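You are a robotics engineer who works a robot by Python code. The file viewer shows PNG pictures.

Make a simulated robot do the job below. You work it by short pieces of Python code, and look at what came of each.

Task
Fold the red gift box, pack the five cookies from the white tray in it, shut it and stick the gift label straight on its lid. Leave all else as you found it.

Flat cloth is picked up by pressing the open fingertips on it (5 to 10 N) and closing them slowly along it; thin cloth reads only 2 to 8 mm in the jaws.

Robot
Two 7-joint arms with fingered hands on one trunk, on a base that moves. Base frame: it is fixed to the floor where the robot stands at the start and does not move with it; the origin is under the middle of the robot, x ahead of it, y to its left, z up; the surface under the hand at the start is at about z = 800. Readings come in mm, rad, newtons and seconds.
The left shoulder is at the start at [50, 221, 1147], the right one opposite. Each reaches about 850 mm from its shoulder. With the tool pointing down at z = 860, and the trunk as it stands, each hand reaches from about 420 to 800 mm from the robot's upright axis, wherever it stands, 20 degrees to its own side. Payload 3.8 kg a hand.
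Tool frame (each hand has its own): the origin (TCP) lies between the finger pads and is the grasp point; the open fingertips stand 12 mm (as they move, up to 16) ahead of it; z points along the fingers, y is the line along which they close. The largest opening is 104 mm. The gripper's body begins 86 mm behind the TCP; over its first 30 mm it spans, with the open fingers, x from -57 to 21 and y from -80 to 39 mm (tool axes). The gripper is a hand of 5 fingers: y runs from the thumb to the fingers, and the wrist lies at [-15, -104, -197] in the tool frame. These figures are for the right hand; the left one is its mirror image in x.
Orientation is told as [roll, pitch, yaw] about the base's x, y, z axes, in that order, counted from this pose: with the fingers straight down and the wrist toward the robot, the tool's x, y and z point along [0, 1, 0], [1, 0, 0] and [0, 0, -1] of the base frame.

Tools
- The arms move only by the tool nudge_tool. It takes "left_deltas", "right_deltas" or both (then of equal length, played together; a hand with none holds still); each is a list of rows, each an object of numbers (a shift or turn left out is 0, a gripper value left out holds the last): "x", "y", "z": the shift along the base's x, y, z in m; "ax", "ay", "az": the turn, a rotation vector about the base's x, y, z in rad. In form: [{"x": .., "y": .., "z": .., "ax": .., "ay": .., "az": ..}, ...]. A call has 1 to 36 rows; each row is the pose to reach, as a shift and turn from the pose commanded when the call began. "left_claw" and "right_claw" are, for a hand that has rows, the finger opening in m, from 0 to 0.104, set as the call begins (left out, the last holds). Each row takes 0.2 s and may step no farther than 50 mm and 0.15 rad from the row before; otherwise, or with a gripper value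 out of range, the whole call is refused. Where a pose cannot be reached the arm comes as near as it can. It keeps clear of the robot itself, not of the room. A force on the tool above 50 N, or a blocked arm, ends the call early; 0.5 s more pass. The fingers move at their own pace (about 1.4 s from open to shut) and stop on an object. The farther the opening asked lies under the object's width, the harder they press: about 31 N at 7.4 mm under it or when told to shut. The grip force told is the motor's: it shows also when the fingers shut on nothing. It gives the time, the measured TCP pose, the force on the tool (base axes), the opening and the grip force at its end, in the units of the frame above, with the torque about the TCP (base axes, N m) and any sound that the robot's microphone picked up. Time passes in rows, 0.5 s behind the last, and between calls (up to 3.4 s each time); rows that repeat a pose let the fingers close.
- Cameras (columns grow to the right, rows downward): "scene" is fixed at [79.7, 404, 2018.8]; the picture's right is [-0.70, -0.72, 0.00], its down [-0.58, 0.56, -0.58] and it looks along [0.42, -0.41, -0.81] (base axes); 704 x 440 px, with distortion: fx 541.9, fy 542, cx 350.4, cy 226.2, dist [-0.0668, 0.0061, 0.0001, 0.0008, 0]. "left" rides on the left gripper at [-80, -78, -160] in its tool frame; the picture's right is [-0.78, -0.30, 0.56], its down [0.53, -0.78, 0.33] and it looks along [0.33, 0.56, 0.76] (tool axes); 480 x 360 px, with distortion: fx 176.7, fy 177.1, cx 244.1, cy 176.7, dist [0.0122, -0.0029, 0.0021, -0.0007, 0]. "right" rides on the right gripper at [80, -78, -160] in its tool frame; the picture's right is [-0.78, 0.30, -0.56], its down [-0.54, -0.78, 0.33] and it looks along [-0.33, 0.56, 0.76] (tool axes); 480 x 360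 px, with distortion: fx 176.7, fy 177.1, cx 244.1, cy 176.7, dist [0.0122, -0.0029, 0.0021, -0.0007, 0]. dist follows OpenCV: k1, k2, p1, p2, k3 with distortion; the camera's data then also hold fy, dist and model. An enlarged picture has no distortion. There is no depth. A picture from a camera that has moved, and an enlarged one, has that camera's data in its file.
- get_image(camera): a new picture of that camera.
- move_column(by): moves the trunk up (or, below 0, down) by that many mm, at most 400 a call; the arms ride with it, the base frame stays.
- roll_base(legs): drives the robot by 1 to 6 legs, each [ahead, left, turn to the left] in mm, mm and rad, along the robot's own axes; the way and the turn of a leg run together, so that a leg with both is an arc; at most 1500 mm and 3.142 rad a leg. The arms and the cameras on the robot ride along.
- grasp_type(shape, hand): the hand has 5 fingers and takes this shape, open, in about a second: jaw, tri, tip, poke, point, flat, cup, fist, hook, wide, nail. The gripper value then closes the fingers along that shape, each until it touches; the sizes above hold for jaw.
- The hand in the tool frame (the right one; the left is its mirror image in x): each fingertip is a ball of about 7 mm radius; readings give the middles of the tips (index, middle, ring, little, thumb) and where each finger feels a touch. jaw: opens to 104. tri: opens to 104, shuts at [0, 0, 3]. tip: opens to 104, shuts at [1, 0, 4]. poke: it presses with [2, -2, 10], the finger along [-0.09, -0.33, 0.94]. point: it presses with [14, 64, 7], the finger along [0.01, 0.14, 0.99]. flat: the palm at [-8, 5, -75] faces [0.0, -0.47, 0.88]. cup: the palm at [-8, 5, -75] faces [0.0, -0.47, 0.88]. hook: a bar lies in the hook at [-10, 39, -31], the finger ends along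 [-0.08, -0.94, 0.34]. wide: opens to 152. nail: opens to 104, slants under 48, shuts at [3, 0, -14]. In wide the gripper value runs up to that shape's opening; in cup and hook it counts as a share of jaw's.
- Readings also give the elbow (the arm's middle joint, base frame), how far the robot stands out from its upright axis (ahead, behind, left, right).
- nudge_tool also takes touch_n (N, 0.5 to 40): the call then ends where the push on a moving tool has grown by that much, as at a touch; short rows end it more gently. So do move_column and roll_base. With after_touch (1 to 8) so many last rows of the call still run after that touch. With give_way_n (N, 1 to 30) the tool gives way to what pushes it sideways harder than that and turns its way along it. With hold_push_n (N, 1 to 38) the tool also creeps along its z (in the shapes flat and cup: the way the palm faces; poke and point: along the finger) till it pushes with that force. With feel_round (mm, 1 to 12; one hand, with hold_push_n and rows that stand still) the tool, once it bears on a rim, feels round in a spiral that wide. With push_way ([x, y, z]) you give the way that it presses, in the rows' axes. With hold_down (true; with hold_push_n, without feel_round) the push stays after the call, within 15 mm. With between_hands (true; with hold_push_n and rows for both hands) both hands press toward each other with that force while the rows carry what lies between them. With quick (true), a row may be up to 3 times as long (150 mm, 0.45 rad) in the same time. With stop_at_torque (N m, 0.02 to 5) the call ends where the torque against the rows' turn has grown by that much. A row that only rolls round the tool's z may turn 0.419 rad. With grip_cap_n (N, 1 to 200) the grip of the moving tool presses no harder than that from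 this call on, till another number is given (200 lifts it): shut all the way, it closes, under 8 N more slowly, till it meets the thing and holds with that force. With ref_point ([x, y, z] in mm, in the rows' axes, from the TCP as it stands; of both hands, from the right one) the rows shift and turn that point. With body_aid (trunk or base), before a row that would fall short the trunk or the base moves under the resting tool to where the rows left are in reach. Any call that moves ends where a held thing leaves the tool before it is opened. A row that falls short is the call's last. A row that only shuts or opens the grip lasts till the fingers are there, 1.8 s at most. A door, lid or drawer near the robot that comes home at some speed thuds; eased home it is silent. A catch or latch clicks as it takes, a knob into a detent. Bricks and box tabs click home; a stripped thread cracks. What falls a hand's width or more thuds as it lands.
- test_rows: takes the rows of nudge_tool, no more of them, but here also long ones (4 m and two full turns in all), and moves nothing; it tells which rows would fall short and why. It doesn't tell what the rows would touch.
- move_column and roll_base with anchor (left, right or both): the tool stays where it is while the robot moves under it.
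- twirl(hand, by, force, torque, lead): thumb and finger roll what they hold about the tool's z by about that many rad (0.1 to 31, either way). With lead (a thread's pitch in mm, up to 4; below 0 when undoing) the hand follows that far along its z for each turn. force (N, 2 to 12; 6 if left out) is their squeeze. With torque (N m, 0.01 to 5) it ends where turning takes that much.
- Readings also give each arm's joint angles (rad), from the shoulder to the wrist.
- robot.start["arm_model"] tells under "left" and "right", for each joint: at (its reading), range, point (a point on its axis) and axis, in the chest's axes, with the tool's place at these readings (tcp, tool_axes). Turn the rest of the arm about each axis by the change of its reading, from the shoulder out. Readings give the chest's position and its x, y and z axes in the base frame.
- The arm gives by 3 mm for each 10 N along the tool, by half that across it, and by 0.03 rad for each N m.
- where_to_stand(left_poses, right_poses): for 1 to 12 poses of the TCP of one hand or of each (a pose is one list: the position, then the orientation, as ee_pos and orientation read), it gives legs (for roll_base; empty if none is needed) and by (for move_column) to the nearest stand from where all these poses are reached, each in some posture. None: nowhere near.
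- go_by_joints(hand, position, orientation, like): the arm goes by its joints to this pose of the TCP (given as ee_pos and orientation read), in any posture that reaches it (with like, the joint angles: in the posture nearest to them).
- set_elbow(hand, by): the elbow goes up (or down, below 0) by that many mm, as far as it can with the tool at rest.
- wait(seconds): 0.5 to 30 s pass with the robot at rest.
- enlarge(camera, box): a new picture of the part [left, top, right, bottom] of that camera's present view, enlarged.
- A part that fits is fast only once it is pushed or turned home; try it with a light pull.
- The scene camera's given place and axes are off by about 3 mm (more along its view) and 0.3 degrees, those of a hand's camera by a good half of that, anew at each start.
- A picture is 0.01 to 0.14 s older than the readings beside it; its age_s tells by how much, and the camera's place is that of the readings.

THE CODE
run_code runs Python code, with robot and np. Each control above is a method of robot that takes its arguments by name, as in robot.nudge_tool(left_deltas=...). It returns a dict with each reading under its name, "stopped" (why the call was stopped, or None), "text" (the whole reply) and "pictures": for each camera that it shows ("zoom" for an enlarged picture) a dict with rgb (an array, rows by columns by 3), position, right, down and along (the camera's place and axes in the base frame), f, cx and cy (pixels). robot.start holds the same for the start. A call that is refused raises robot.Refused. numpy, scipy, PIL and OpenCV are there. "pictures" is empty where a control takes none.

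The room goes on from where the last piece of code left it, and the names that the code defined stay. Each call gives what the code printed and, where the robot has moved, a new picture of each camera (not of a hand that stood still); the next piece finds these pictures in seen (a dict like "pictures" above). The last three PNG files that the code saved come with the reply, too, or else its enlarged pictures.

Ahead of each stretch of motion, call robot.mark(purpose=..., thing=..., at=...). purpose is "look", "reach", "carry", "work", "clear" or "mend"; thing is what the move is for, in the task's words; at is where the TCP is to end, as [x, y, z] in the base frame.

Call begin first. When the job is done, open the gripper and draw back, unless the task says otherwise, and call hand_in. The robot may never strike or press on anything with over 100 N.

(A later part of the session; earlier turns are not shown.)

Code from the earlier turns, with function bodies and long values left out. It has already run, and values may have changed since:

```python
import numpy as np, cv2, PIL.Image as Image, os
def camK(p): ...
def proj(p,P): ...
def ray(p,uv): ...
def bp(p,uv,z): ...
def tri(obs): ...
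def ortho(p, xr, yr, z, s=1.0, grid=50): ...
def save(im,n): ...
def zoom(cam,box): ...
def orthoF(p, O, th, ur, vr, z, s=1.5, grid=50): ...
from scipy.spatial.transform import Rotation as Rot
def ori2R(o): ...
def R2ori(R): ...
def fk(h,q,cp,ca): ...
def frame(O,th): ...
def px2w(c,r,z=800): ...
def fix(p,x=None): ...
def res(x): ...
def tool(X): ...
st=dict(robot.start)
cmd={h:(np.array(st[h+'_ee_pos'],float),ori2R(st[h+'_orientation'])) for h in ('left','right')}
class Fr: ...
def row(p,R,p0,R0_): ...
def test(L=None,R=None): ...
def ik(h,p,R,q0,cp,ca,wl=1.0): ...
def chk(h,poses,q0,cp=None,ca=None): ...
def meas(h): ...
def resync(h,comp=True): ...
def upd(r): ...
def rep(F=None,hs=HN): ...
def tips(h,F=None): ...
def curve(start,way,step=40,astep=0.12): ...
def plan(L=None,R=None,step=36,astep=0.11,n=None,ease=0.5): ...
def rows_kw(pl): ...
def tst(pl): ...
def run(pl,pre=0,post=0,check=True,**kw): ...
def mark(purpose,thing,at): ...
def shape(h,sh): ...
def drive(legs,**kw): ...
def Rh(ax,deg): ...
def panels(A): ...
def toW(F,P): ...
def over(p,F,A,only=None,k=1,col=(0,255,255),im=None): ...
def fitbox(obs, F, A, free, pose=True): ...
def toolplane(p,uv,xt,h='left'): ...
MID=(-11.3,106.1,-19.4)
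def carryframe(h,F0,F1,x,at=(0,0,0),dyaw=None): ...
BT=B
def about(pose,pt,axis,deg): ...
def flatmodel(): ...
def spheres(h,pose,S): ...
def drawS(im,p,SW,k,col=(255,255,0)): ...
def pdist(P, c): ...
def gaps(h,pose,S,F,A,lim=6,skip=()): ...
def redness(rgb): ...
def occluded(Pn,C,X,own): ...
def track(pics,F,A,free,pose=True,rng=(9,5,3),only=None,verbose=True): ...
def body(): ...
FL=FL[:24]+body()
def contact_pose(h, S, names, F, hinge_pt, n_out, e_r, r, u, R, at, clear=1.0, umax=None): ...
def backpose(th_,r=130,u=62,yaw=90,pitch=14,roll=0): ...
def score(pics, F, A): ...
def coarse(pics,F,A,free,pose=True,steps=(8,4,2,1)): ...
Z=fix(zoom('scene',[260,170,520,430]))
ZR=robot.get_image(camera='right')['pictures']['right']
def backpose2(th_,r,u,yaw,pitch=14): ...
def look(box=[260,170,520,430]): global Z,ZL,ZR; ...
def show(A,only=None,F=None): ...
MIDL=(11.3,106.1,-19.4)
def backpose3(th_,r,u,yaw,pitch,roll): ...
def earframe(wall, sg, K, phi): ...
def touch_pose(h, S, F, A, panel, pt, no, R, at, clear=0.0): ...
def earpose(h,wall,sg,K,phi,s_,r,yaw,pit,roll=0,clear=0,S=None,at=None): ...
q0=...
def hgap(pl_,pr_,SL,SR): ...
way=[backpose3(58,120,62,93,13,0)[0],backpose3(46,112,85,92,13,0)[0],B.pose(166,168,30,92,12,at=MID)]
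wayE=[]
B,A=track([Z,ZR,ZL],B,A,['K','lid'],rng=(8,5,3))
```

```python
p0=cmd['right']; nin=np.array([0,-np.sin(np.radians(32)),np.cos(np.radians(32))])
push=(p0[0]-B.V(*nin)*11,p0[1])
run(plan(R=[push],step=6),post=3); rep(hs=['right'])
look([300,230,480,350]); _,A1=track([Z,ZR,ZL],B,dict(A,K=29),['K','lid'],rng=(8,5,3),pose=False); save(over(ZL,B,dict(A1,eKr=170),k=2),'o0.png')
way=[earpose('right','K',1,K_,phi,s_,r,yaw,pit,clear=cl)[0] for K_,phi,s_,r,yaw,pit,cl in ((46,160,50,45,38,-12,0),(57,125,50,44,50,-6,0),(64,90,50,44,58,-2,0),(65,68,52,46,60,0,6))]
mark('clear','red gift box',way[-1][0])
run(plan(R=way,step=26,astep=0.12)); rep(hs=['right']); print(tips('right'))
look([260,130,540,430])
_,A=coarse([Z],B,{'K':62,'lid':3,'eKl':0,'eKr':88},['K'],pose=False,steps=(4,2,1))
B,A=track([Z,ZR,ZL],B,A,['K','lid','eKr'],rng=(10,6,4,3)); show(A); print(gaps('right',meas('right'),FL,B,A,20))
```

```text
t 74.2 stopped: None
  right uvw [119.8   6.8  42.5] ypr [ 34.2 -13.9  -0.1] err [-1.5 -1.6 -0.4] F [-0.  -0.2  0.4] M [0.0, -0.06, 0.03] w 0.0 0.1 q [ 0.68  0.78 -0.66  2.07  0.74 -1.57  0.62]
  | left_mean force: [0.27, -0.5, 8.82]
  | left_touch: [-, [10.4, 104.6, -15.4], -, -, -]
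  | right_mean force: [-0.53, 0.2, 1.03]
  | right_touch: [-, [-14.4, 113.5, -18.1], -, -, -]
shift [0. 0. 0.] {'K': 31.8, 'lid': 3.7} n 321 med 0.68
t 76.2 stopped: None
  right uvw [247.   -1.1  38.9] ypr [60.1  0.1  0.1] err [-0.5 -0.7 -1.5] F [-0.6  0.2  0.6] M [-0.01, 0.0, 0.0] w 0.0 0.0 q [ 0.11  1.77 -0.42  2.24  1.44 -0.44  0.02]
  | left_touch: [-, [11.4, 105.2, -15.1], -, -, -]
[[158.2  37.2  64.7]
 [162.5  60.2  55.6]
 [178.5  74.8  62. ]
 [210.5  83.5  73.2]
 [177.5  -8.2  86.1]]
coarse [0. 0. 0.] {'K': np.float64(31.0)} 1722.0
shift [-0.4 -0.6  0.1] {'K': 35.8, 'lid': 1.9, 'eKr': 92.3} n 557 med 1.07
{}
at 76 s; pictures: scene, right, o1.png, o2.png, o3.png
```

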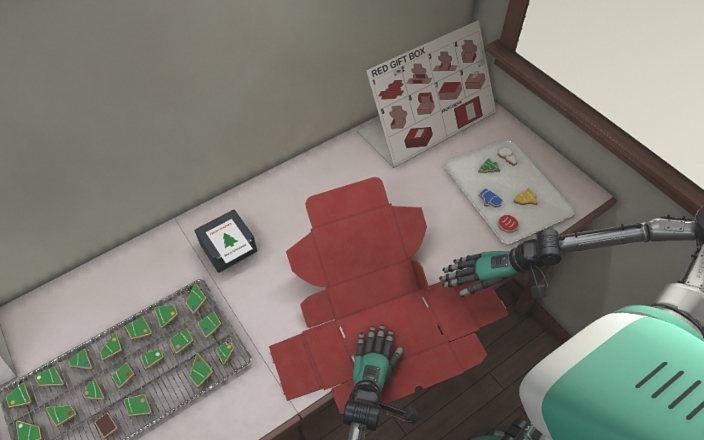

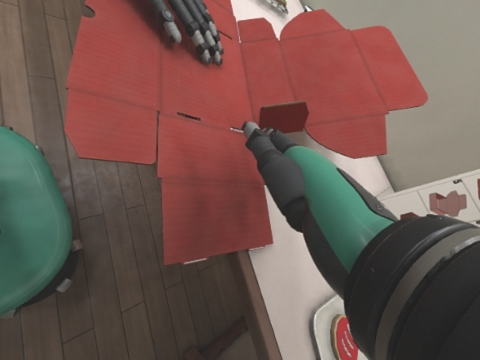

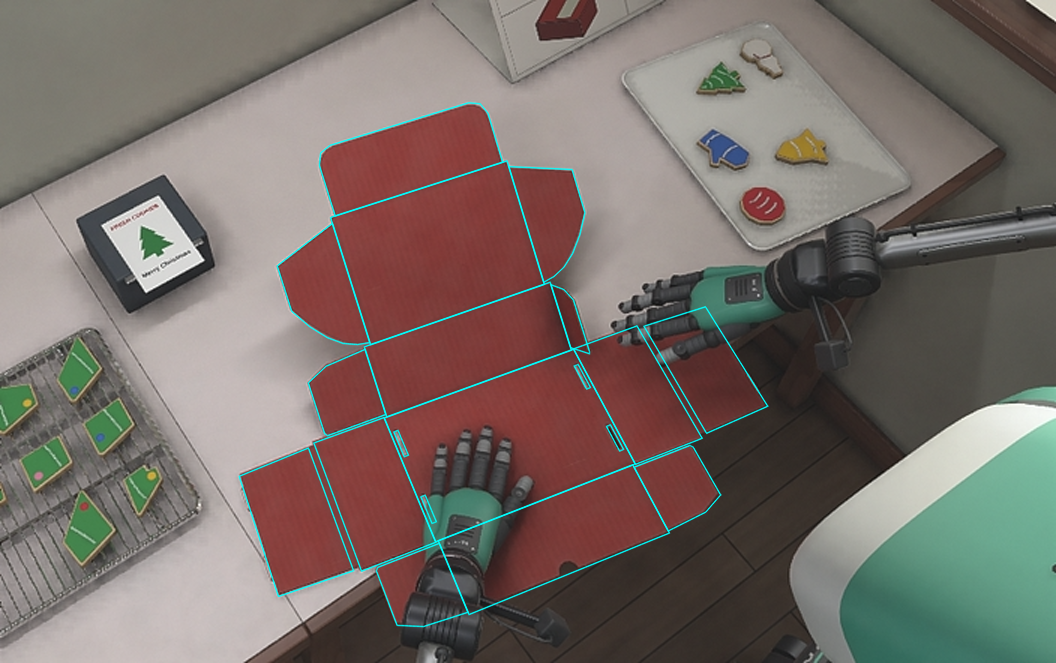

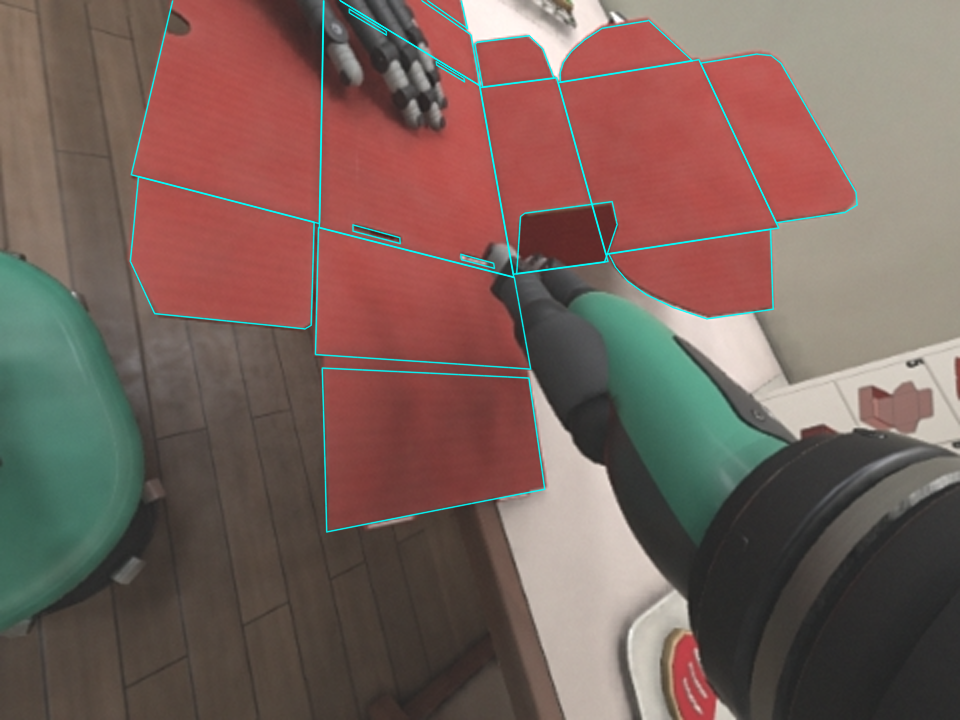

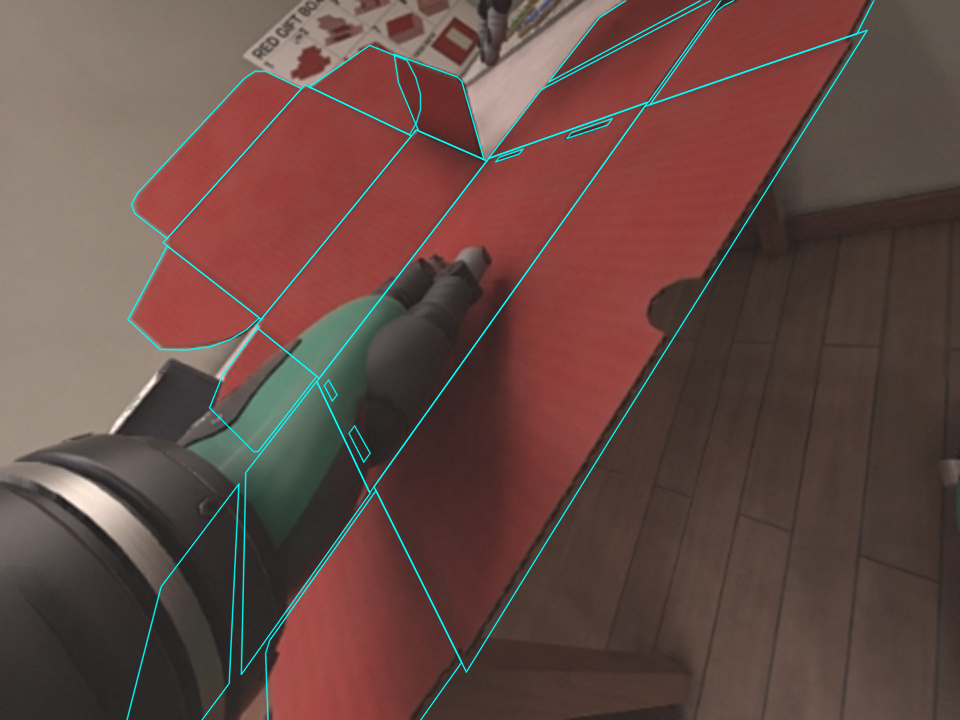

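```python
A={'K':35.8,'lid':2.5,'eKr':92.3,'eKl':0}
def sidepose(h,sg,s_,psi,r,v,yaw,pit,roll=0,clear=0,inner=True,S=None,at=None):
    n='r' if sg>0 else 'l'; A_=dict(A); A_['S'+n]=s_; A_['I'+n]=psi; Pn=panels(A_)
    P=Pn[('I' if inner else 'S')+n]; a=(P[0]+P[3])/2; b=(P[1]+P[2])/2; er=(b-a)/np.linalg.norm(b-a)
    t=np.radians(s_+(psi if inner else 0)); no=np.array([sg*np.sin(t),0,-np.cos(t)])
    at=at if at is not None else (MID if h=='right' else MIDL)
    p,nn=touch_pose(h,S or FL,B,A_,('I' if inner else 'S')+n,a+er*r+np.array([0,v,0]),no,B.R(yaw,pit,roll),at,clear); return p,nn,A_
tL=B.pose(182,6,9,-55,10,at=MIDL)
print(gaps('left',tL,FL,B,dict(A,Ir=128),12), BT.inv(B.P(182,6)), BT.inv(B.P(192,-18)))
chk('left',[tL],np.array(st['left_joint angles'])); print(test(L=[tL]).split('\n')[0])
q0=np.array(st['right_joint angles']); 
pre=[B.pose(250,10,60,75,6,at=MID),B.pose(312,-40,18,84,12,at=MID),B.pose(308,-45,-14,85,15,at=MID)]
for p in pre: print(gaps('right',p,FL,B,A,12)); q0=chk('right',[p],q0)
wayI=[]
for psi,r,v,yaw,pit,cl in ((0,60,-45,85,16,3),(20,62,-42,86,15,0),(50,62,-32,88,12,0),(90,62,-15,90,10,0),(125,62,0,92,14,0),(150,62,8,92,10,0),(176,62,10,92,2,0)):
    p,n,A_=sidepose('right',1,0,psi,r,v,yaw,pit,clear=cl); wayI.append(p); print(psi,n,B.inv(p[0]+p[1]@MID).round(),gaps('right',p,FL,B,A_,8),hgap(tL,p,FL,FL)); q0=chk('right',[p],q0)
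```

```text
{'Sr': ('m0', -1.0), 'Ir': ('i0', 4.3), 'table': ('m0', 2.0), 'base': ('l0.22', 8.7)} [143.92137291 -30.09866137   0.        ] [148.15485932 -55.75168444   0.        ]
   l [ 0.9   0.41 -1.27  1.76  0.98 -0.82 -0.19] err 0.0 elbow [164. 312. 948.] wrist [300.  12. 948.]
every row is in reach
{}
   r [ 1.28  1.91 -1.65  2.11  2.26 -0.63 -1.26] err 0.0 elbow [ -98. -505. 1172.] wrist [ 189. -469. 1015.]
{}
   r [ 1.63  1.97 -2.12  1.88  2.48 -0.87 -1.81] err 0.0 elbow [-125. -499. 1136.] wrist [ 142. -539.  948.]
{}
   r [ 1.71  1.88 -2.31  1.78  2.64 -0.84 -2.02] err 0.0 elbow [-101. -505. 1125.] wrist [ 140. -541.  903.]
0 i0.22 [270. -45. -17.] {'Ir': ('i0.22', 4.0)} (78.5, 'i0', 'm0')
   r [ 1.56  1.78 -2.23  1.84  2.76 -0.72 -2.08] err 0.0 elbow [ -75. -510. 1133.] wrist [ 153. -507.  896.]
20 m0 [271. -42.  16.] {'Ir': ('m0', 1.0)} (73.7, 'i0', 'm0')
   r [ 1.58  1.87 -2.13  1.91  2.59 -0.78 -1.88] err 0.0 elbow [ -98. -506. 1137.] wrist [ 160. -510.  933.]
50 m0 [256. -32.  47.] {'Ir': ('m0', 1.0)} (64.2, 'i0', 'm0')
   r [ 1.5   1.87 -1.92  1.98  2.45 -0.82 -1.68] err 0.0 elbow [ -95. -507. 1148.] wrist [ 186. -497.  977.]
90 m0 [216. -15.  69.] {'Ir': ('m0', 1.0)} (49.8, 'i0', 'm0')
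   r [ 1.37  1.78 -1.69  2.01  2.37 -0.81 -1.49] err 0.0 elbow [ -66. -511. 1152.] wrist [ 227. -466. 1008.]
125 m0 [177.   0.  65.] {'Ir': ('m0', 1.0)} (34.8, 'm0.22', 'm0')
   r [ 1.12  1.63 -1.48  1.92  2.49 -0.76 -1.57] err 0.0 elbow [ -23. -513. 1141.] wrist [ 260. -447.  986.]
150 m0 [155.   8.  48.] {'Ir': ('m0', 1.0)} (14.8, 'r0.22', 'm0')
   r [ 0.8   1.55 -1.12  1.92  2.3  -0.73 -1.38] err 0.0 elbow [  -5. -511. 1128.] wrist [ 279. -421.  987.]
176 m0 [141.  10.  23.] {'Ir': ('m0', 1.0)} (-7.6, 'r0.22', 'm0')
   r [ 0.56  1.46 -0.81  1.95  1.94 -0.81 -1.06] err 0.0 elbow [   7. -507. 1103.] wrist [ 294. -389.  993.]
at 76 s; pictures: scene
```

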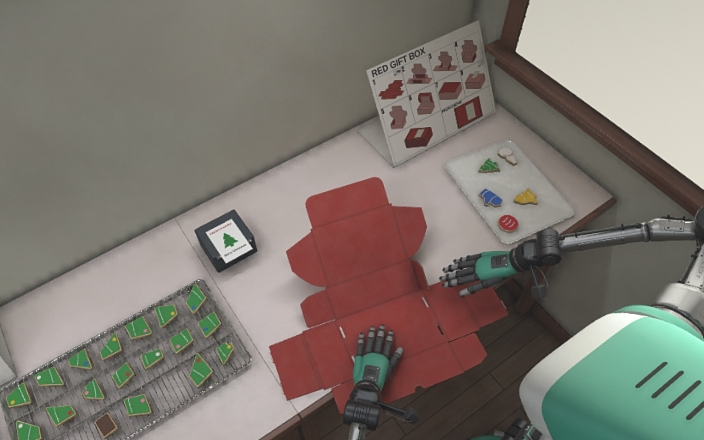

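```python
resync('left')
tL=B.pose(182,14,1,-55,9,at=MIDL)
p0=cmd['left']
wL=[(p0[0]+np.array([0,0,22]),p0[1]),B.pose(90,12,30,-45,10,at=MIDL),B.pose(176,14,20,-54,9,at=MIDL),tL]
pl=plan(L=wL,R=pre+[wayI[0]],step=30); print(len(pl['left']),tst(pl))
print(min(hgap(a,b,FL,FL) for a,b in zip(pl['left'],pl['right'])))
print(tst({'right':pl['right'][::2]+plan(R=pre+wayI,step=49,astep=.14)['right'][-14:]}))
print(st['right_elbow'])
```

```text
11 every row is in reach
(78.9, 'i0', 'm0')
every row is in reach
[-4.0, -511.9, 1189.2]
at 76 s; pictures: scene
```

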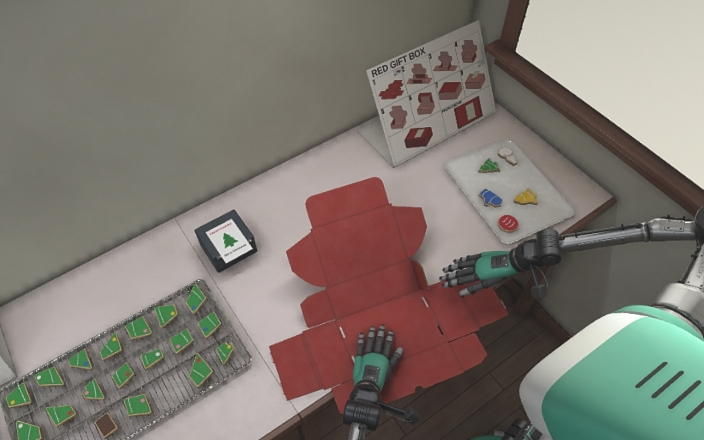

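```python
mark('reach','red gift box',pre[-1][0])
pl=plan(L=wL,R=pre,step=28); run(pl); rep()
run({'left':[cmd['left']]*3},hold_push_n=14,hold_down=True,push_way=[0,0,-1],check=False); rep(); print(tips('left'),tips('right'))
look([300,200,580,430]); B,A=track([Z,ZR,ZL],B,A,['K','eKr','Sr'],rng=(8,5,3)); show(A); A.pop('Sr')
```

```text
t 78.8 stopped: None
  left uvw [104.9 -53.3 -33.2] ypr [-54.8   8.9   0.1] err [0.3 0.1 1.6] F [-4.  -1.6  9.1] M [-1.02, -0.33, 0.05] w 0.2 0.1 q [ 0.96  0.4  -1.32  1.71  1.01 -0.79 -0.18]
  right uvw [406.3 -66.4 -61.8] ypr [85.1 14.8  0. ] err [-2.4 -1.4 -1.6] F [ 0.2  0.2 -1.4] M [0.02, 0.0, 0.0] w 0.0 0.0 q [ 1.27  1.79 -2.    1.77  2.87 -0.79 -2.19]
  | left_touch: [[-11.7, 96.9, -20.6], [11.7, 108.4, -19.1], [32.2, 99.1, -21.5], -, -]
t 79.9 stopped: None
  left uvw [105.8 -53.1 -32.6] ypr [-54.8   9.7   0.1] err [-0.1  0.5  4. ] F [-0.9 -0.6 13.5] M [-1.24, -0.36, 0.13] w 0.2 0.2 q [ 0.95  0.4  -1.32  1.71  1.01 -0.78 -0.19]
  right uvw [406.4 -66.2 -61.5] ypr [85.1 14.8 -0.1] err [-2.2 -1.6 -1.3] F [ 0.4 -0.   0.8] M [0.02, -0.01, -0.03] w 0.0 0.2 q [ 1.27  1.79 -2.    1.77  2.87 -0.79 -2.19]
  | left_mean force: [0.58, 2.14, 11.35]
  | left_touch: [[-12.3, 96.2, -20.4], [10.6, 107.8, -18.0], [32.7, 97.1, -20.5], -, -]
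  | right_mean force: [0.24, -0.34, -0.24]
[[187.4 -10.3   8.9]
 [182.9  14.9   6.8]
 [162.6  27.4   8.5]
 [129.9  30.9  16.5]
 [167.9 -57.8  23.7]] [[ 319.5  -69.8  -12.2]
 [ 311.6  -47.1  -19. ]
 [ 321.4  -27.2  -14.3]
 [ 349.    -6.4  -10.2]
 [ 360.2 -103.2   -1.6]]
shift [ 1.7 -3.6  0.4] {'K': 36.8, 'eKr': 91.2, 'Sr': 0.2} n 512 med 1.11
at 80 s; pictures: scene, right, left, o1.png, o2.png, o3.png
```

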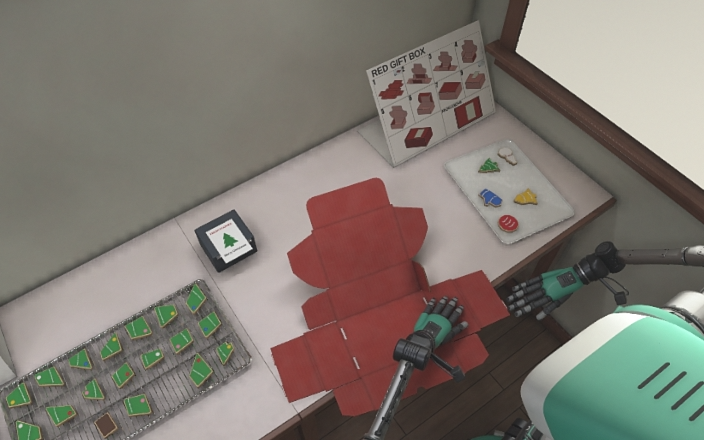

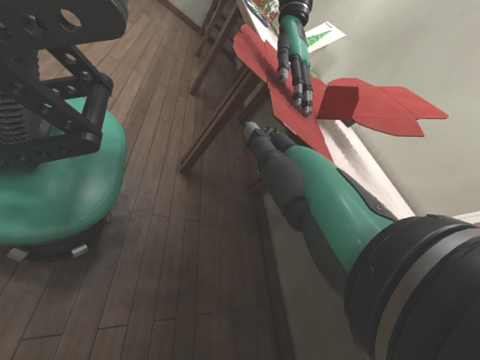

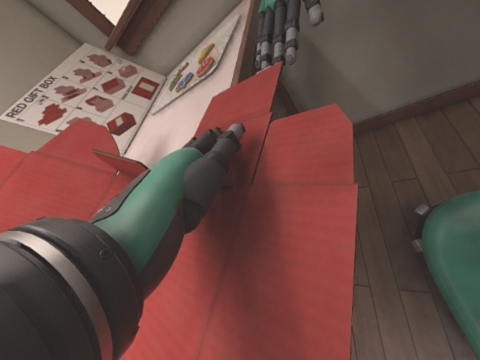

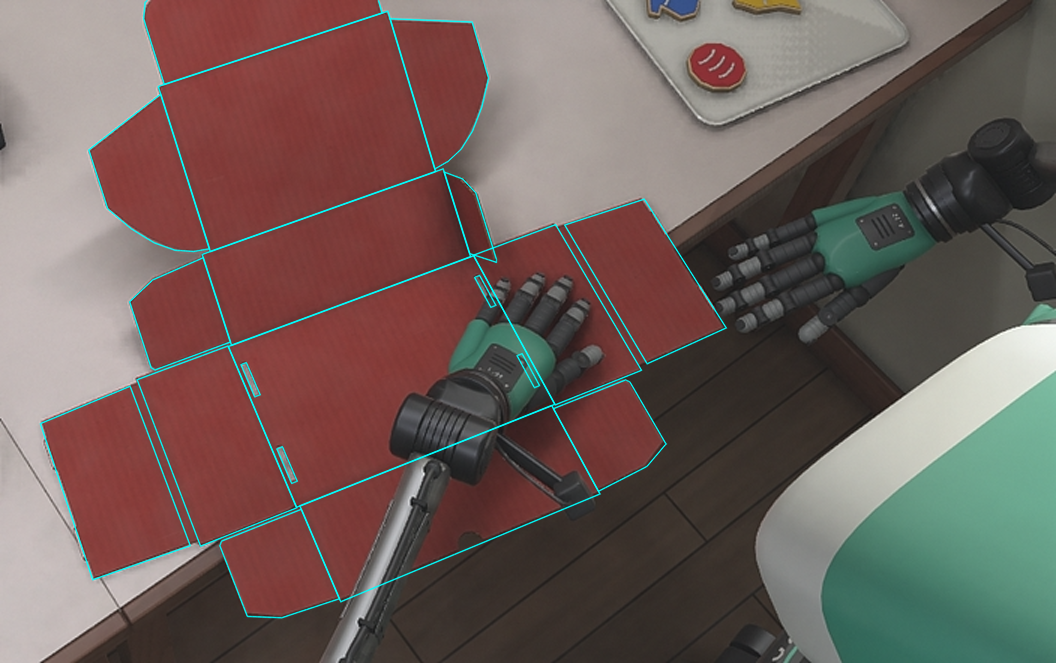

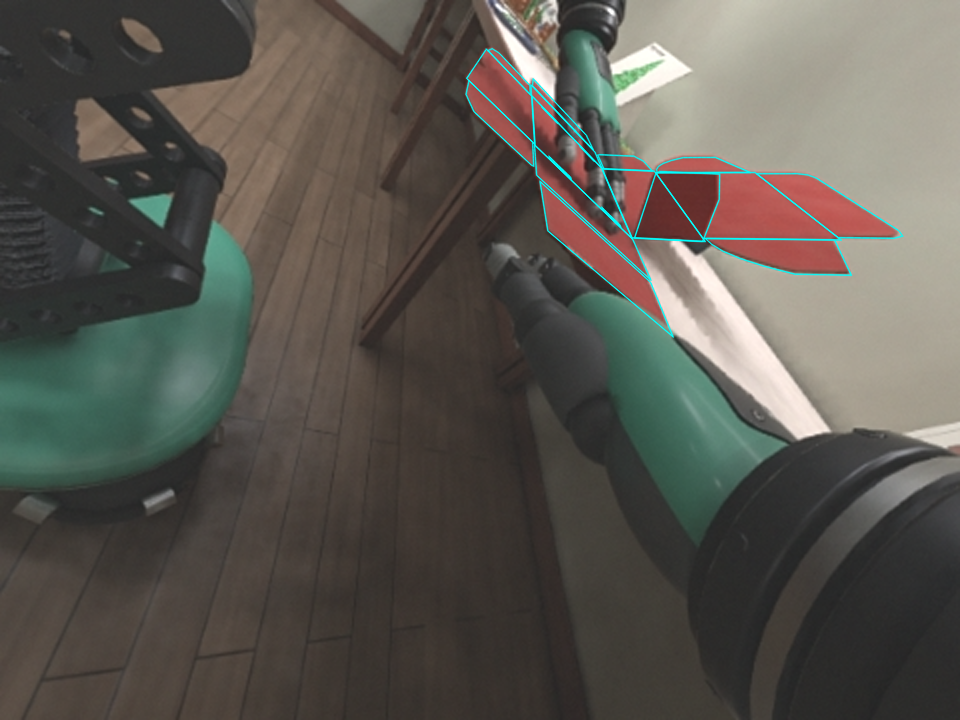

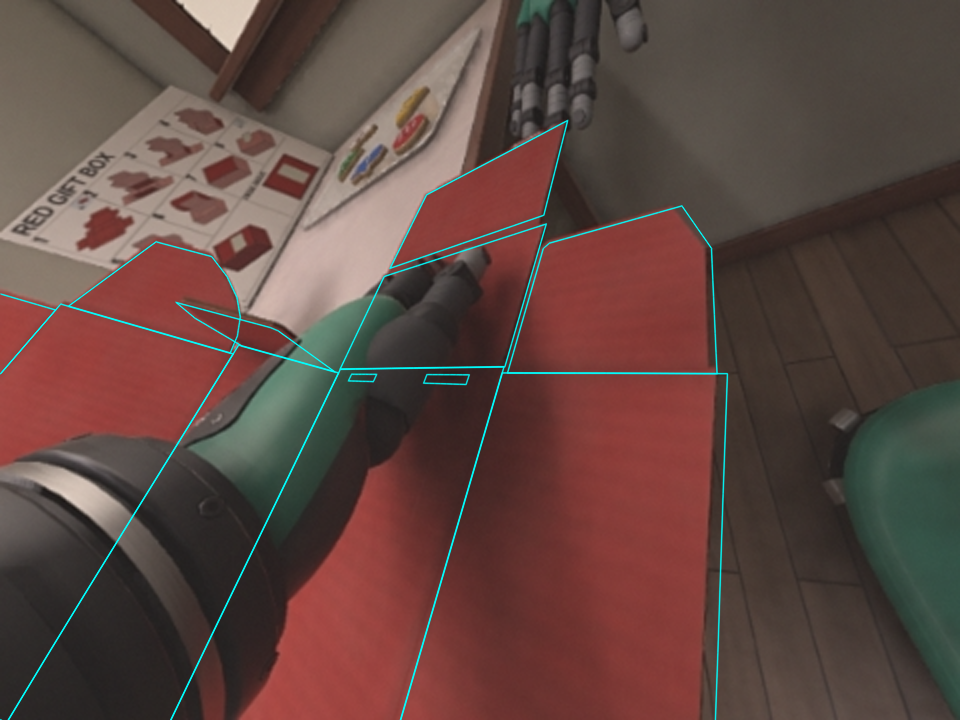

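```python
wayI=[sidepose('right',1,0,psi,r,v,yaw,pit,clear=cl)[0] for psi,r,v,yaw,pit,cl in ((0,60,-45,84,14,3),(20,62,-42,85,13,0),(50,62,-32,86,11,0),(90,62,-15,88,10,0),(122,62,0,90,14,0))]
mark('work','red gift box',wayI[-1][0])
pl=plan(R=wayI,step=20); print(tst(pl)); run(pl,post=2); rep(); print(tips('left'),tips('right'))
look([380,250,520,370]); A['Ir']=120; B,A=track([Z,ZR,ZL],B,A,['Ir','Sr'],rng=(8,5,3)); show(A); save(zoom('right',[230,80,350,170])['rgb'],'o3.png')
```

```text
every row is in reach
t 83.4 stopped: None
  left uvw [103.1 -49.7 -31.9] ypr [-55.2  10.3   0.3] err [0.6 0.9 4.7] F [ 0.1  1.1 14.8] M [-1.46, -0.37, 0.15] w 0.2 0.0 q [ 0.95  0.4  -1.32  1.71  1.01 -0.76 -0.19]
  right uvw [281.5 -13.5  23.2] ypr [89.6 14.3  0.1] err [-3.1 -1.8  1.8] F [ 1.5 -0.6  1. ] M [0.2, -0.04, -0.03] w 0.0 0.0 q [ 1.2   1.67 -1.57  1.95  2.5  -0.73 -1.58]
  | left_mean force: [1.06, 0.44, 14.69]
  | left_touch: [[-11.5, 93.9, -17.8], [11.0, 105.7, -15.6], [32.5, 96.2, -17.3], -, -]
  | right_mean force: [-0.14, -1.03, 0.83]
  | right_touch: [-, [-6.7, 116.1, -22.0], -, -, -]
[[184.3  -8.6   8.1]
 [180.9  16.7   6.7]
 [159.1  29.3   9.1]
 [127.4  33.7  18.1]
 [164.8 -55.3  24.7]] [[195.7 -24.   66.6]
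 [181.7  -1.   72.1]
 [193.2  20.5  71. ]
 [219.   41.7  73.9]
 [237.8 -53.9  82.8]]
shift [ 1.2 -1.4  0.6] {'Ir': 118.6, 'Sr': -0.5} n 301 med 1.01
at 83 s; pictures: scene, right, o1.png, o2.png, o3.png
```

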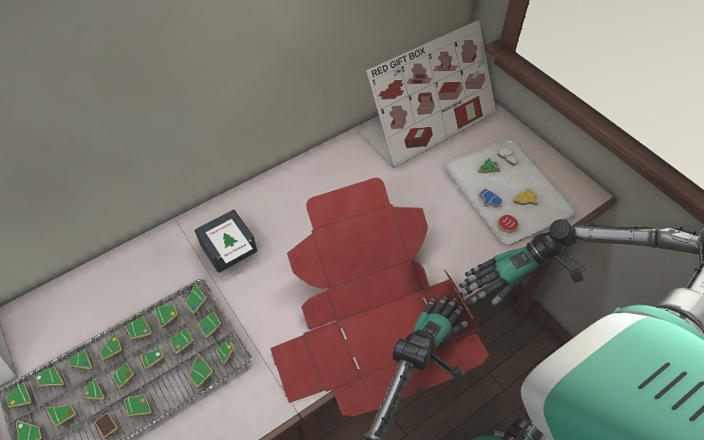

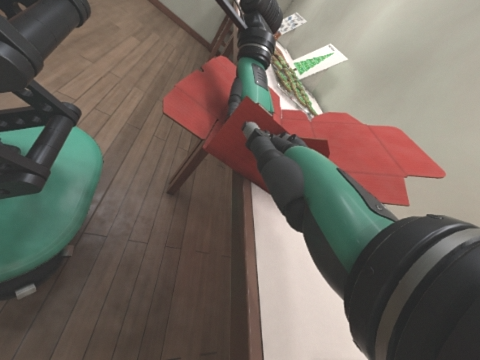

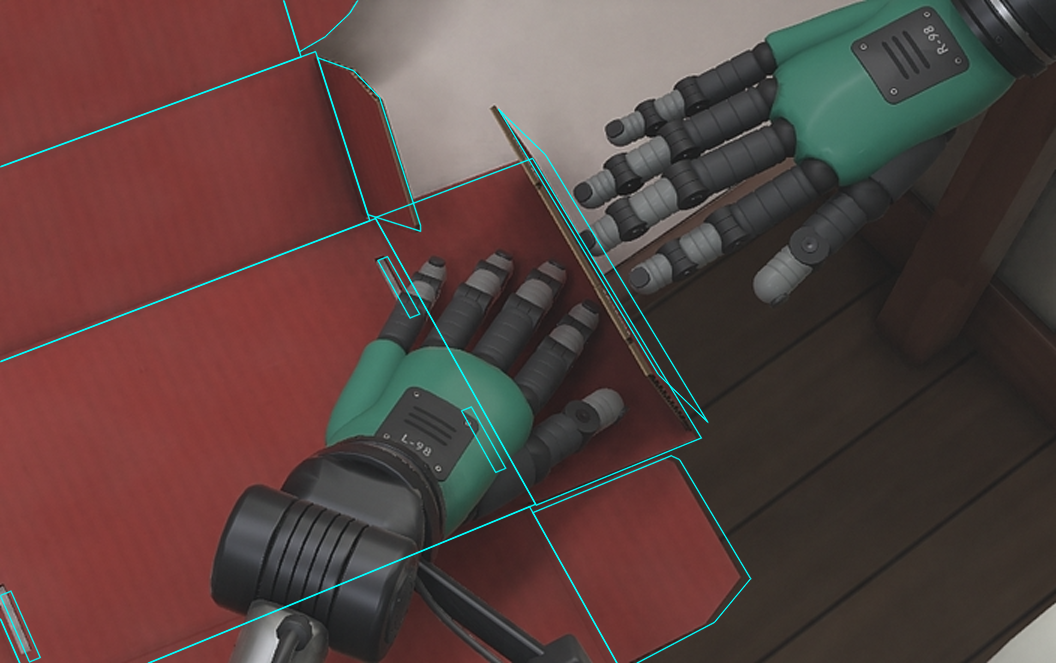

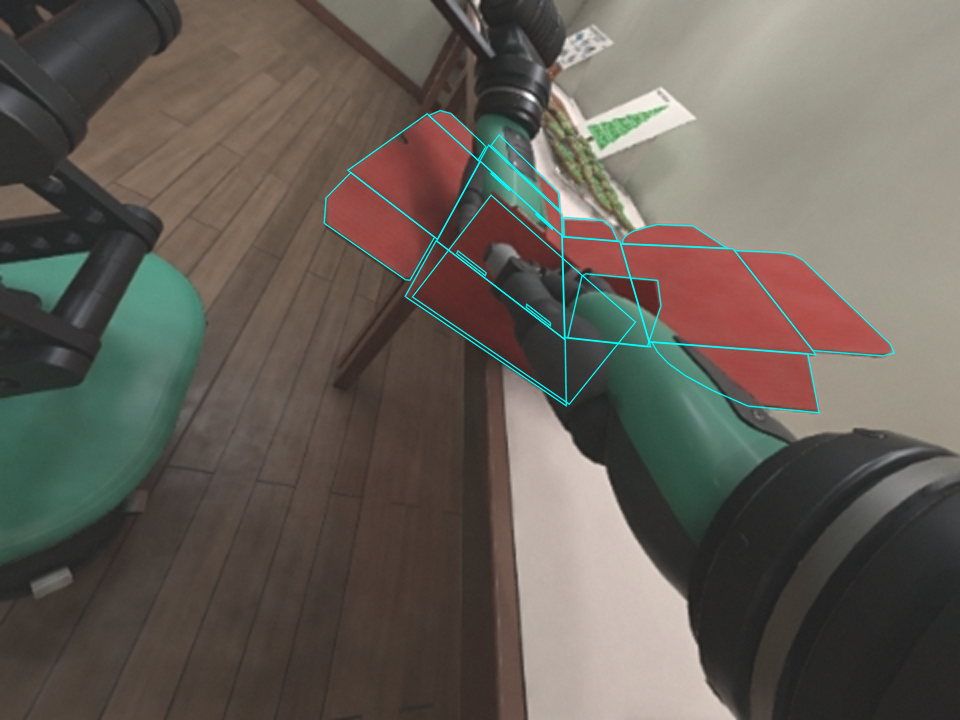

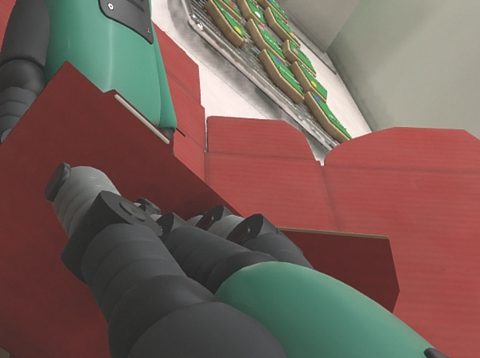

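```python
a=zoom('right',[185,115,265,175]); b=zoom('left',[230,70,330,145]); c=fix(zoom('scene',[455,295,495,335]))
```

```text
at 83 s; pictures: 192_zoom.png, 193_zoom.png, 194_zoom.png
```

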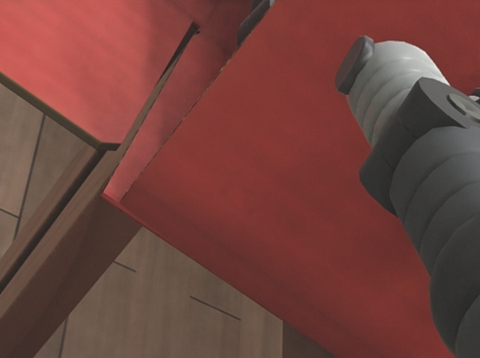

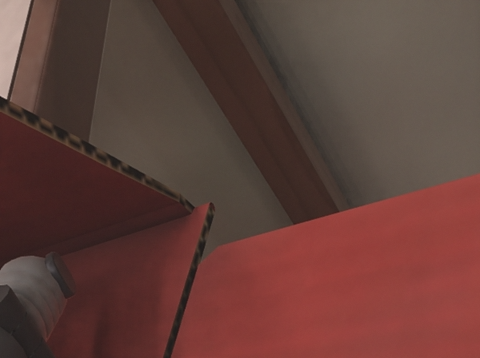

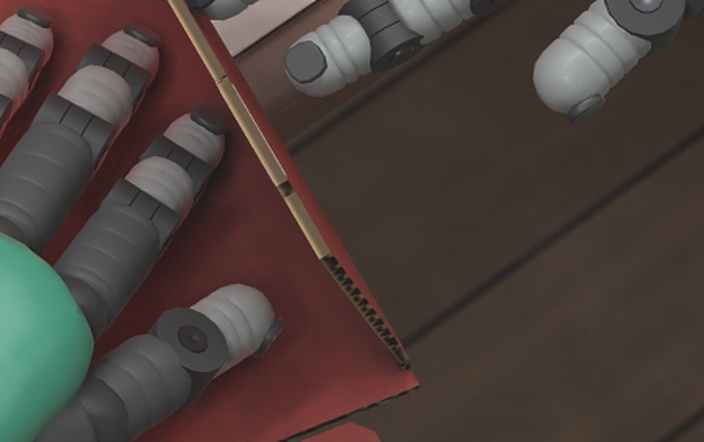

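```python
_old_panels=panels
def panels(A):
    out=_old_panels(A); g=lambda k:A.get(k,0.)
    for sg,n in ((-1,'l'),(1,'r')):
        a2=g('J'+n); a1=g('I'+n)-a2; s=np.radians(g('S'+n))
        d=lambda t:np.array([sg*np.cos(t),0,np.sin(t)])
        p1=np.array([sg*118.5,0,2.])+83.5*d(s); p2=p1+7.5*d(s+np.radians(a1)); p3=p2+81*d(s+np.radians(a1+a2)); ev_=np.array([0,1.,0])
        out['I'+n]=np.array([p2-74.3*ev_,p3-70.6*ev_,p3+70.6*ev_,p2+74.3*ev_])
    return out
resync('right')
way=[sidepose('right',1,0,psi,r,v,yaw,pit,clear=cl)[0] for psi,r,v,yaw,pit,cl in ((90,60,-12,88,10,0),(60,60,-25,84,8,2),(45,62,-32,80,6,10))]
mark('clear','red gift box',way[-1][0])
run(plan(R=way,step=24)); rep(hs=['right'])
resync('left'); p0=cmd['left']
hov=B.pose(-48,3,42,-88,0)
mark('reach','red gift box',hov[0])
pl=plan(L=[(p0[0]+np.array([0,0,25]),p0[1]),B.pose(110,5,40,-65,5,at=MIDL),hov],step=32); run(pl); rep()
look([300,200,580,430]); A['Ir']=64; B,A=track([Z,ZR,ZL],B,A,['K','eKr','Ir','Sr'],rng=(12,8,5,3)); show(A)
```

```text
t 85.1 stopped: None
  right uvw [362.1 -60.4   5. ] ypr [80.6  5.6 -0.1] err [ 1.5  2.  -2.3] F [ 0.   1.1 -0.7] M [0.01, 0.01, -0.02] w 0.0 0.0 q [ 1.18  1.93 -1.68  2.09  2.39 -0.65 -1.54]
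  | left_touch: [-, [11.2, 105.9, -15.7], -, -, -]
t 87.4 stopped: None
  left uvw [-51.9   0.5  36.8] ypr [-88.2  -3.   -0.5] err [-0.9  4.5 -5.2] F [0.2 0.4 0.2] M [0.04, 0.0, 0.02] w 96.0 0.0 q [ 1.26  0.35 -1.19  1.25  1.64 -1.38 -1.15]
  right uvw [362.8 -59.5   4.8] ypr [80.6  5.6  0.1] err [ 2.1  1.  -2.5] F [ 0.1 -0.6  0.5] M [-0.01, -0.02, 0.02] w 0.0 0.0 q [ 1.18  1.93 -1.68  2.09  2.39 -0.65 -1.54]
shift [-19.1  -4.4  -2.8] {'K': 36.5, 'eKr': 54.3, 'Ir': 50.8, 'Sr': 3.1} n 240 med 1.24
at 87 s; pictures: scene, right, left, o1.png, o2.png, o3.png
```

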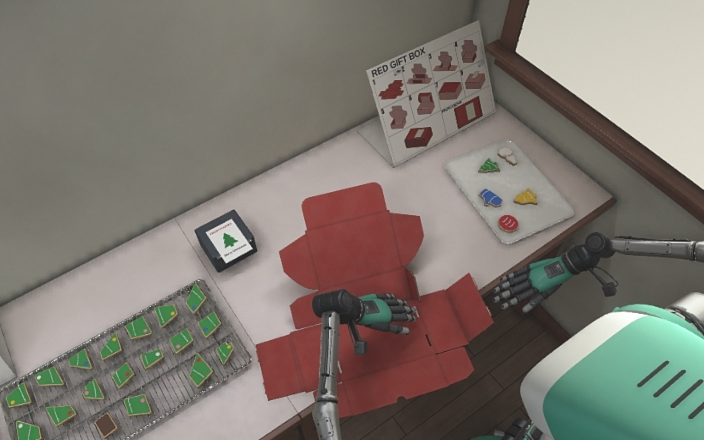

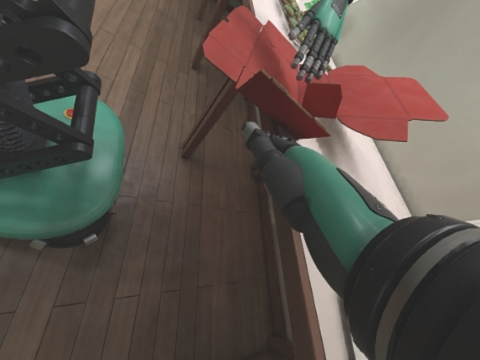

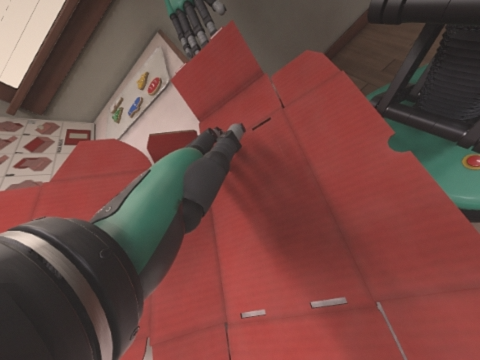

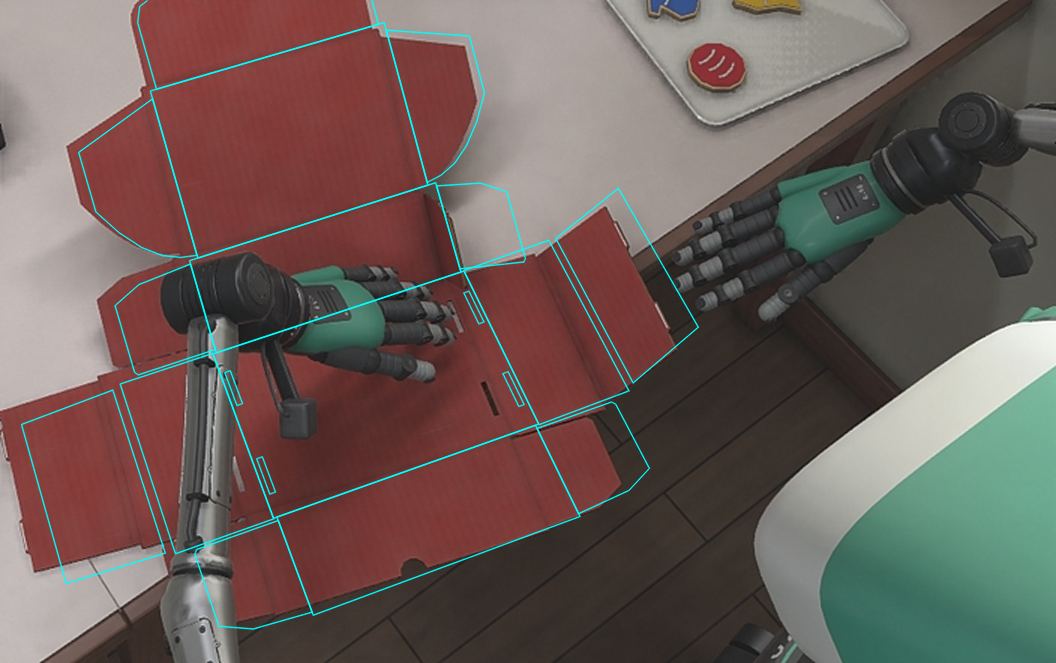

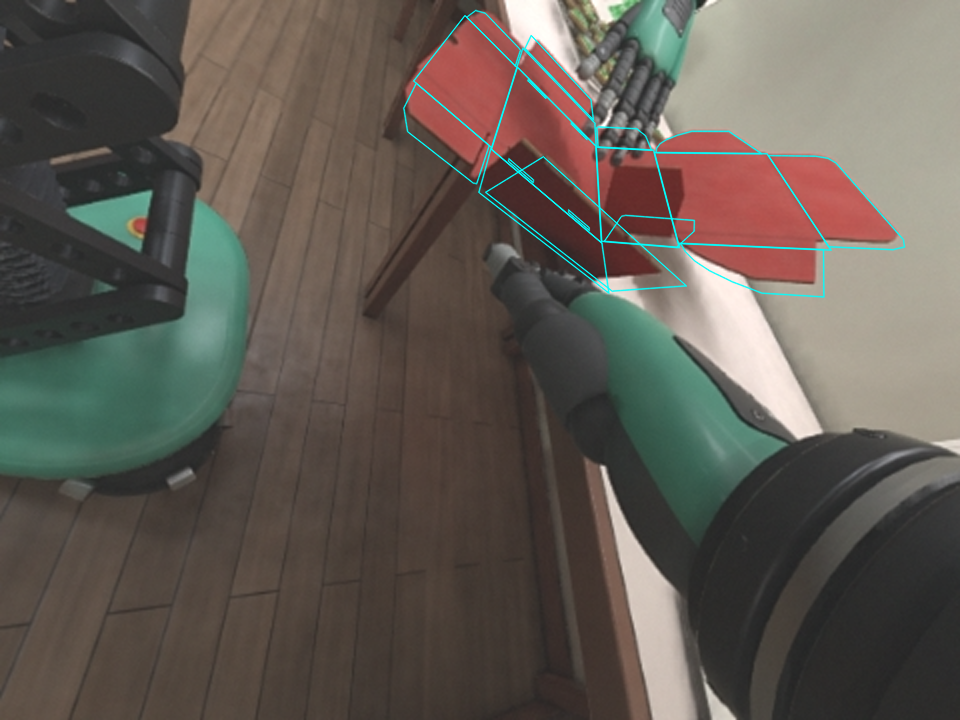

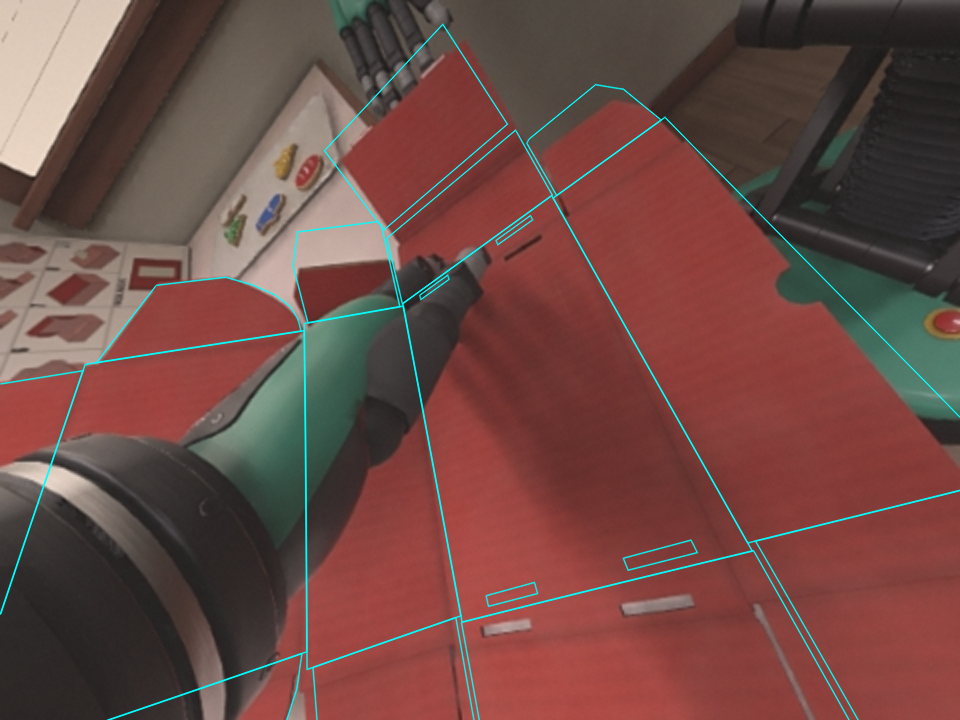

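```python
def unpress(h):
    # commanded pose after a downward hold: same xy and turn as commanded before, z from the reading less the arm's give
    p,R=meas(h); F=np.array(st[h+'_ft_force'],float); M=np.array(st[h+'_moment'],float)
    rot=0.03*M; piv_=R@np.array([0,-104,-105.])
    Rc=Rot.from_rotvec(-rot).as_matrix()@R
    Ft=R.T@F; pc=p-R@(Ft*np.array([.15,.15,.3]))-np.cross(rot,-piv_)
    cmd[h]=(pc,Rc)
def resync(h,comp=True):
    if comp and np.linalg.norm(st[h+'_ft_force'])>2.5: unpress(h)
    else: cmd[h]=meas(h)
resync('left'); resync('right')
A.update(eKr=92,Ir=60,Sr=0)
Bg,A=coarse([Z],Fr(B.P(-14,0),B.th),A,['K','Ir'],steps=(6,3,1.5))
B,A=track([Z,ZR,ZL],Bg,A,['K','eKr','Ir','Sr'],rng=(8,5,3)); show(A); print(BT.inv(B.o),np.degrees(B.th-BT.th)); rep()
```

```text
coarse [-3.1  4.2 -3. ] {'K': np.float64(32.0), 'Ir': np.float64(60.0)} 3178.5
shift [-2.  -1.9  0.3] {'K': 36.8, 'eKr': 93.0, 'Ir': 56.0, 'Sr': -1.9} n 461 med 1.03
[-70.46267381   7.27068708   0.        ] -17.746354214763645
t 87.4 stopped: None
  left uvw [-13.7   0.4  36.8] ypr [-82.7  -3.   -0.5] err [0. 0. 0.] F [0.1 0.4 0.2] M [0.04, 0.0, 0.02] w 96.0 0.0 q [ 1.26  0.35 -1.19  1.25  1.64 -1.38 -1.15]
  right uvw [404.8 -20.    4.8] ypr [86.1  5.6  0.1] err [0. 0. 0.] F [ 0.2 -0.6  0.5] M [-0.01, -0.02, 0.02] w 0.0 0.0 q [ 1.18  1.93 -1.68  2.09  2.39 -0.65 -1.54]
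at 87 s; pictures: o1.png, o2.png, o3.png
```

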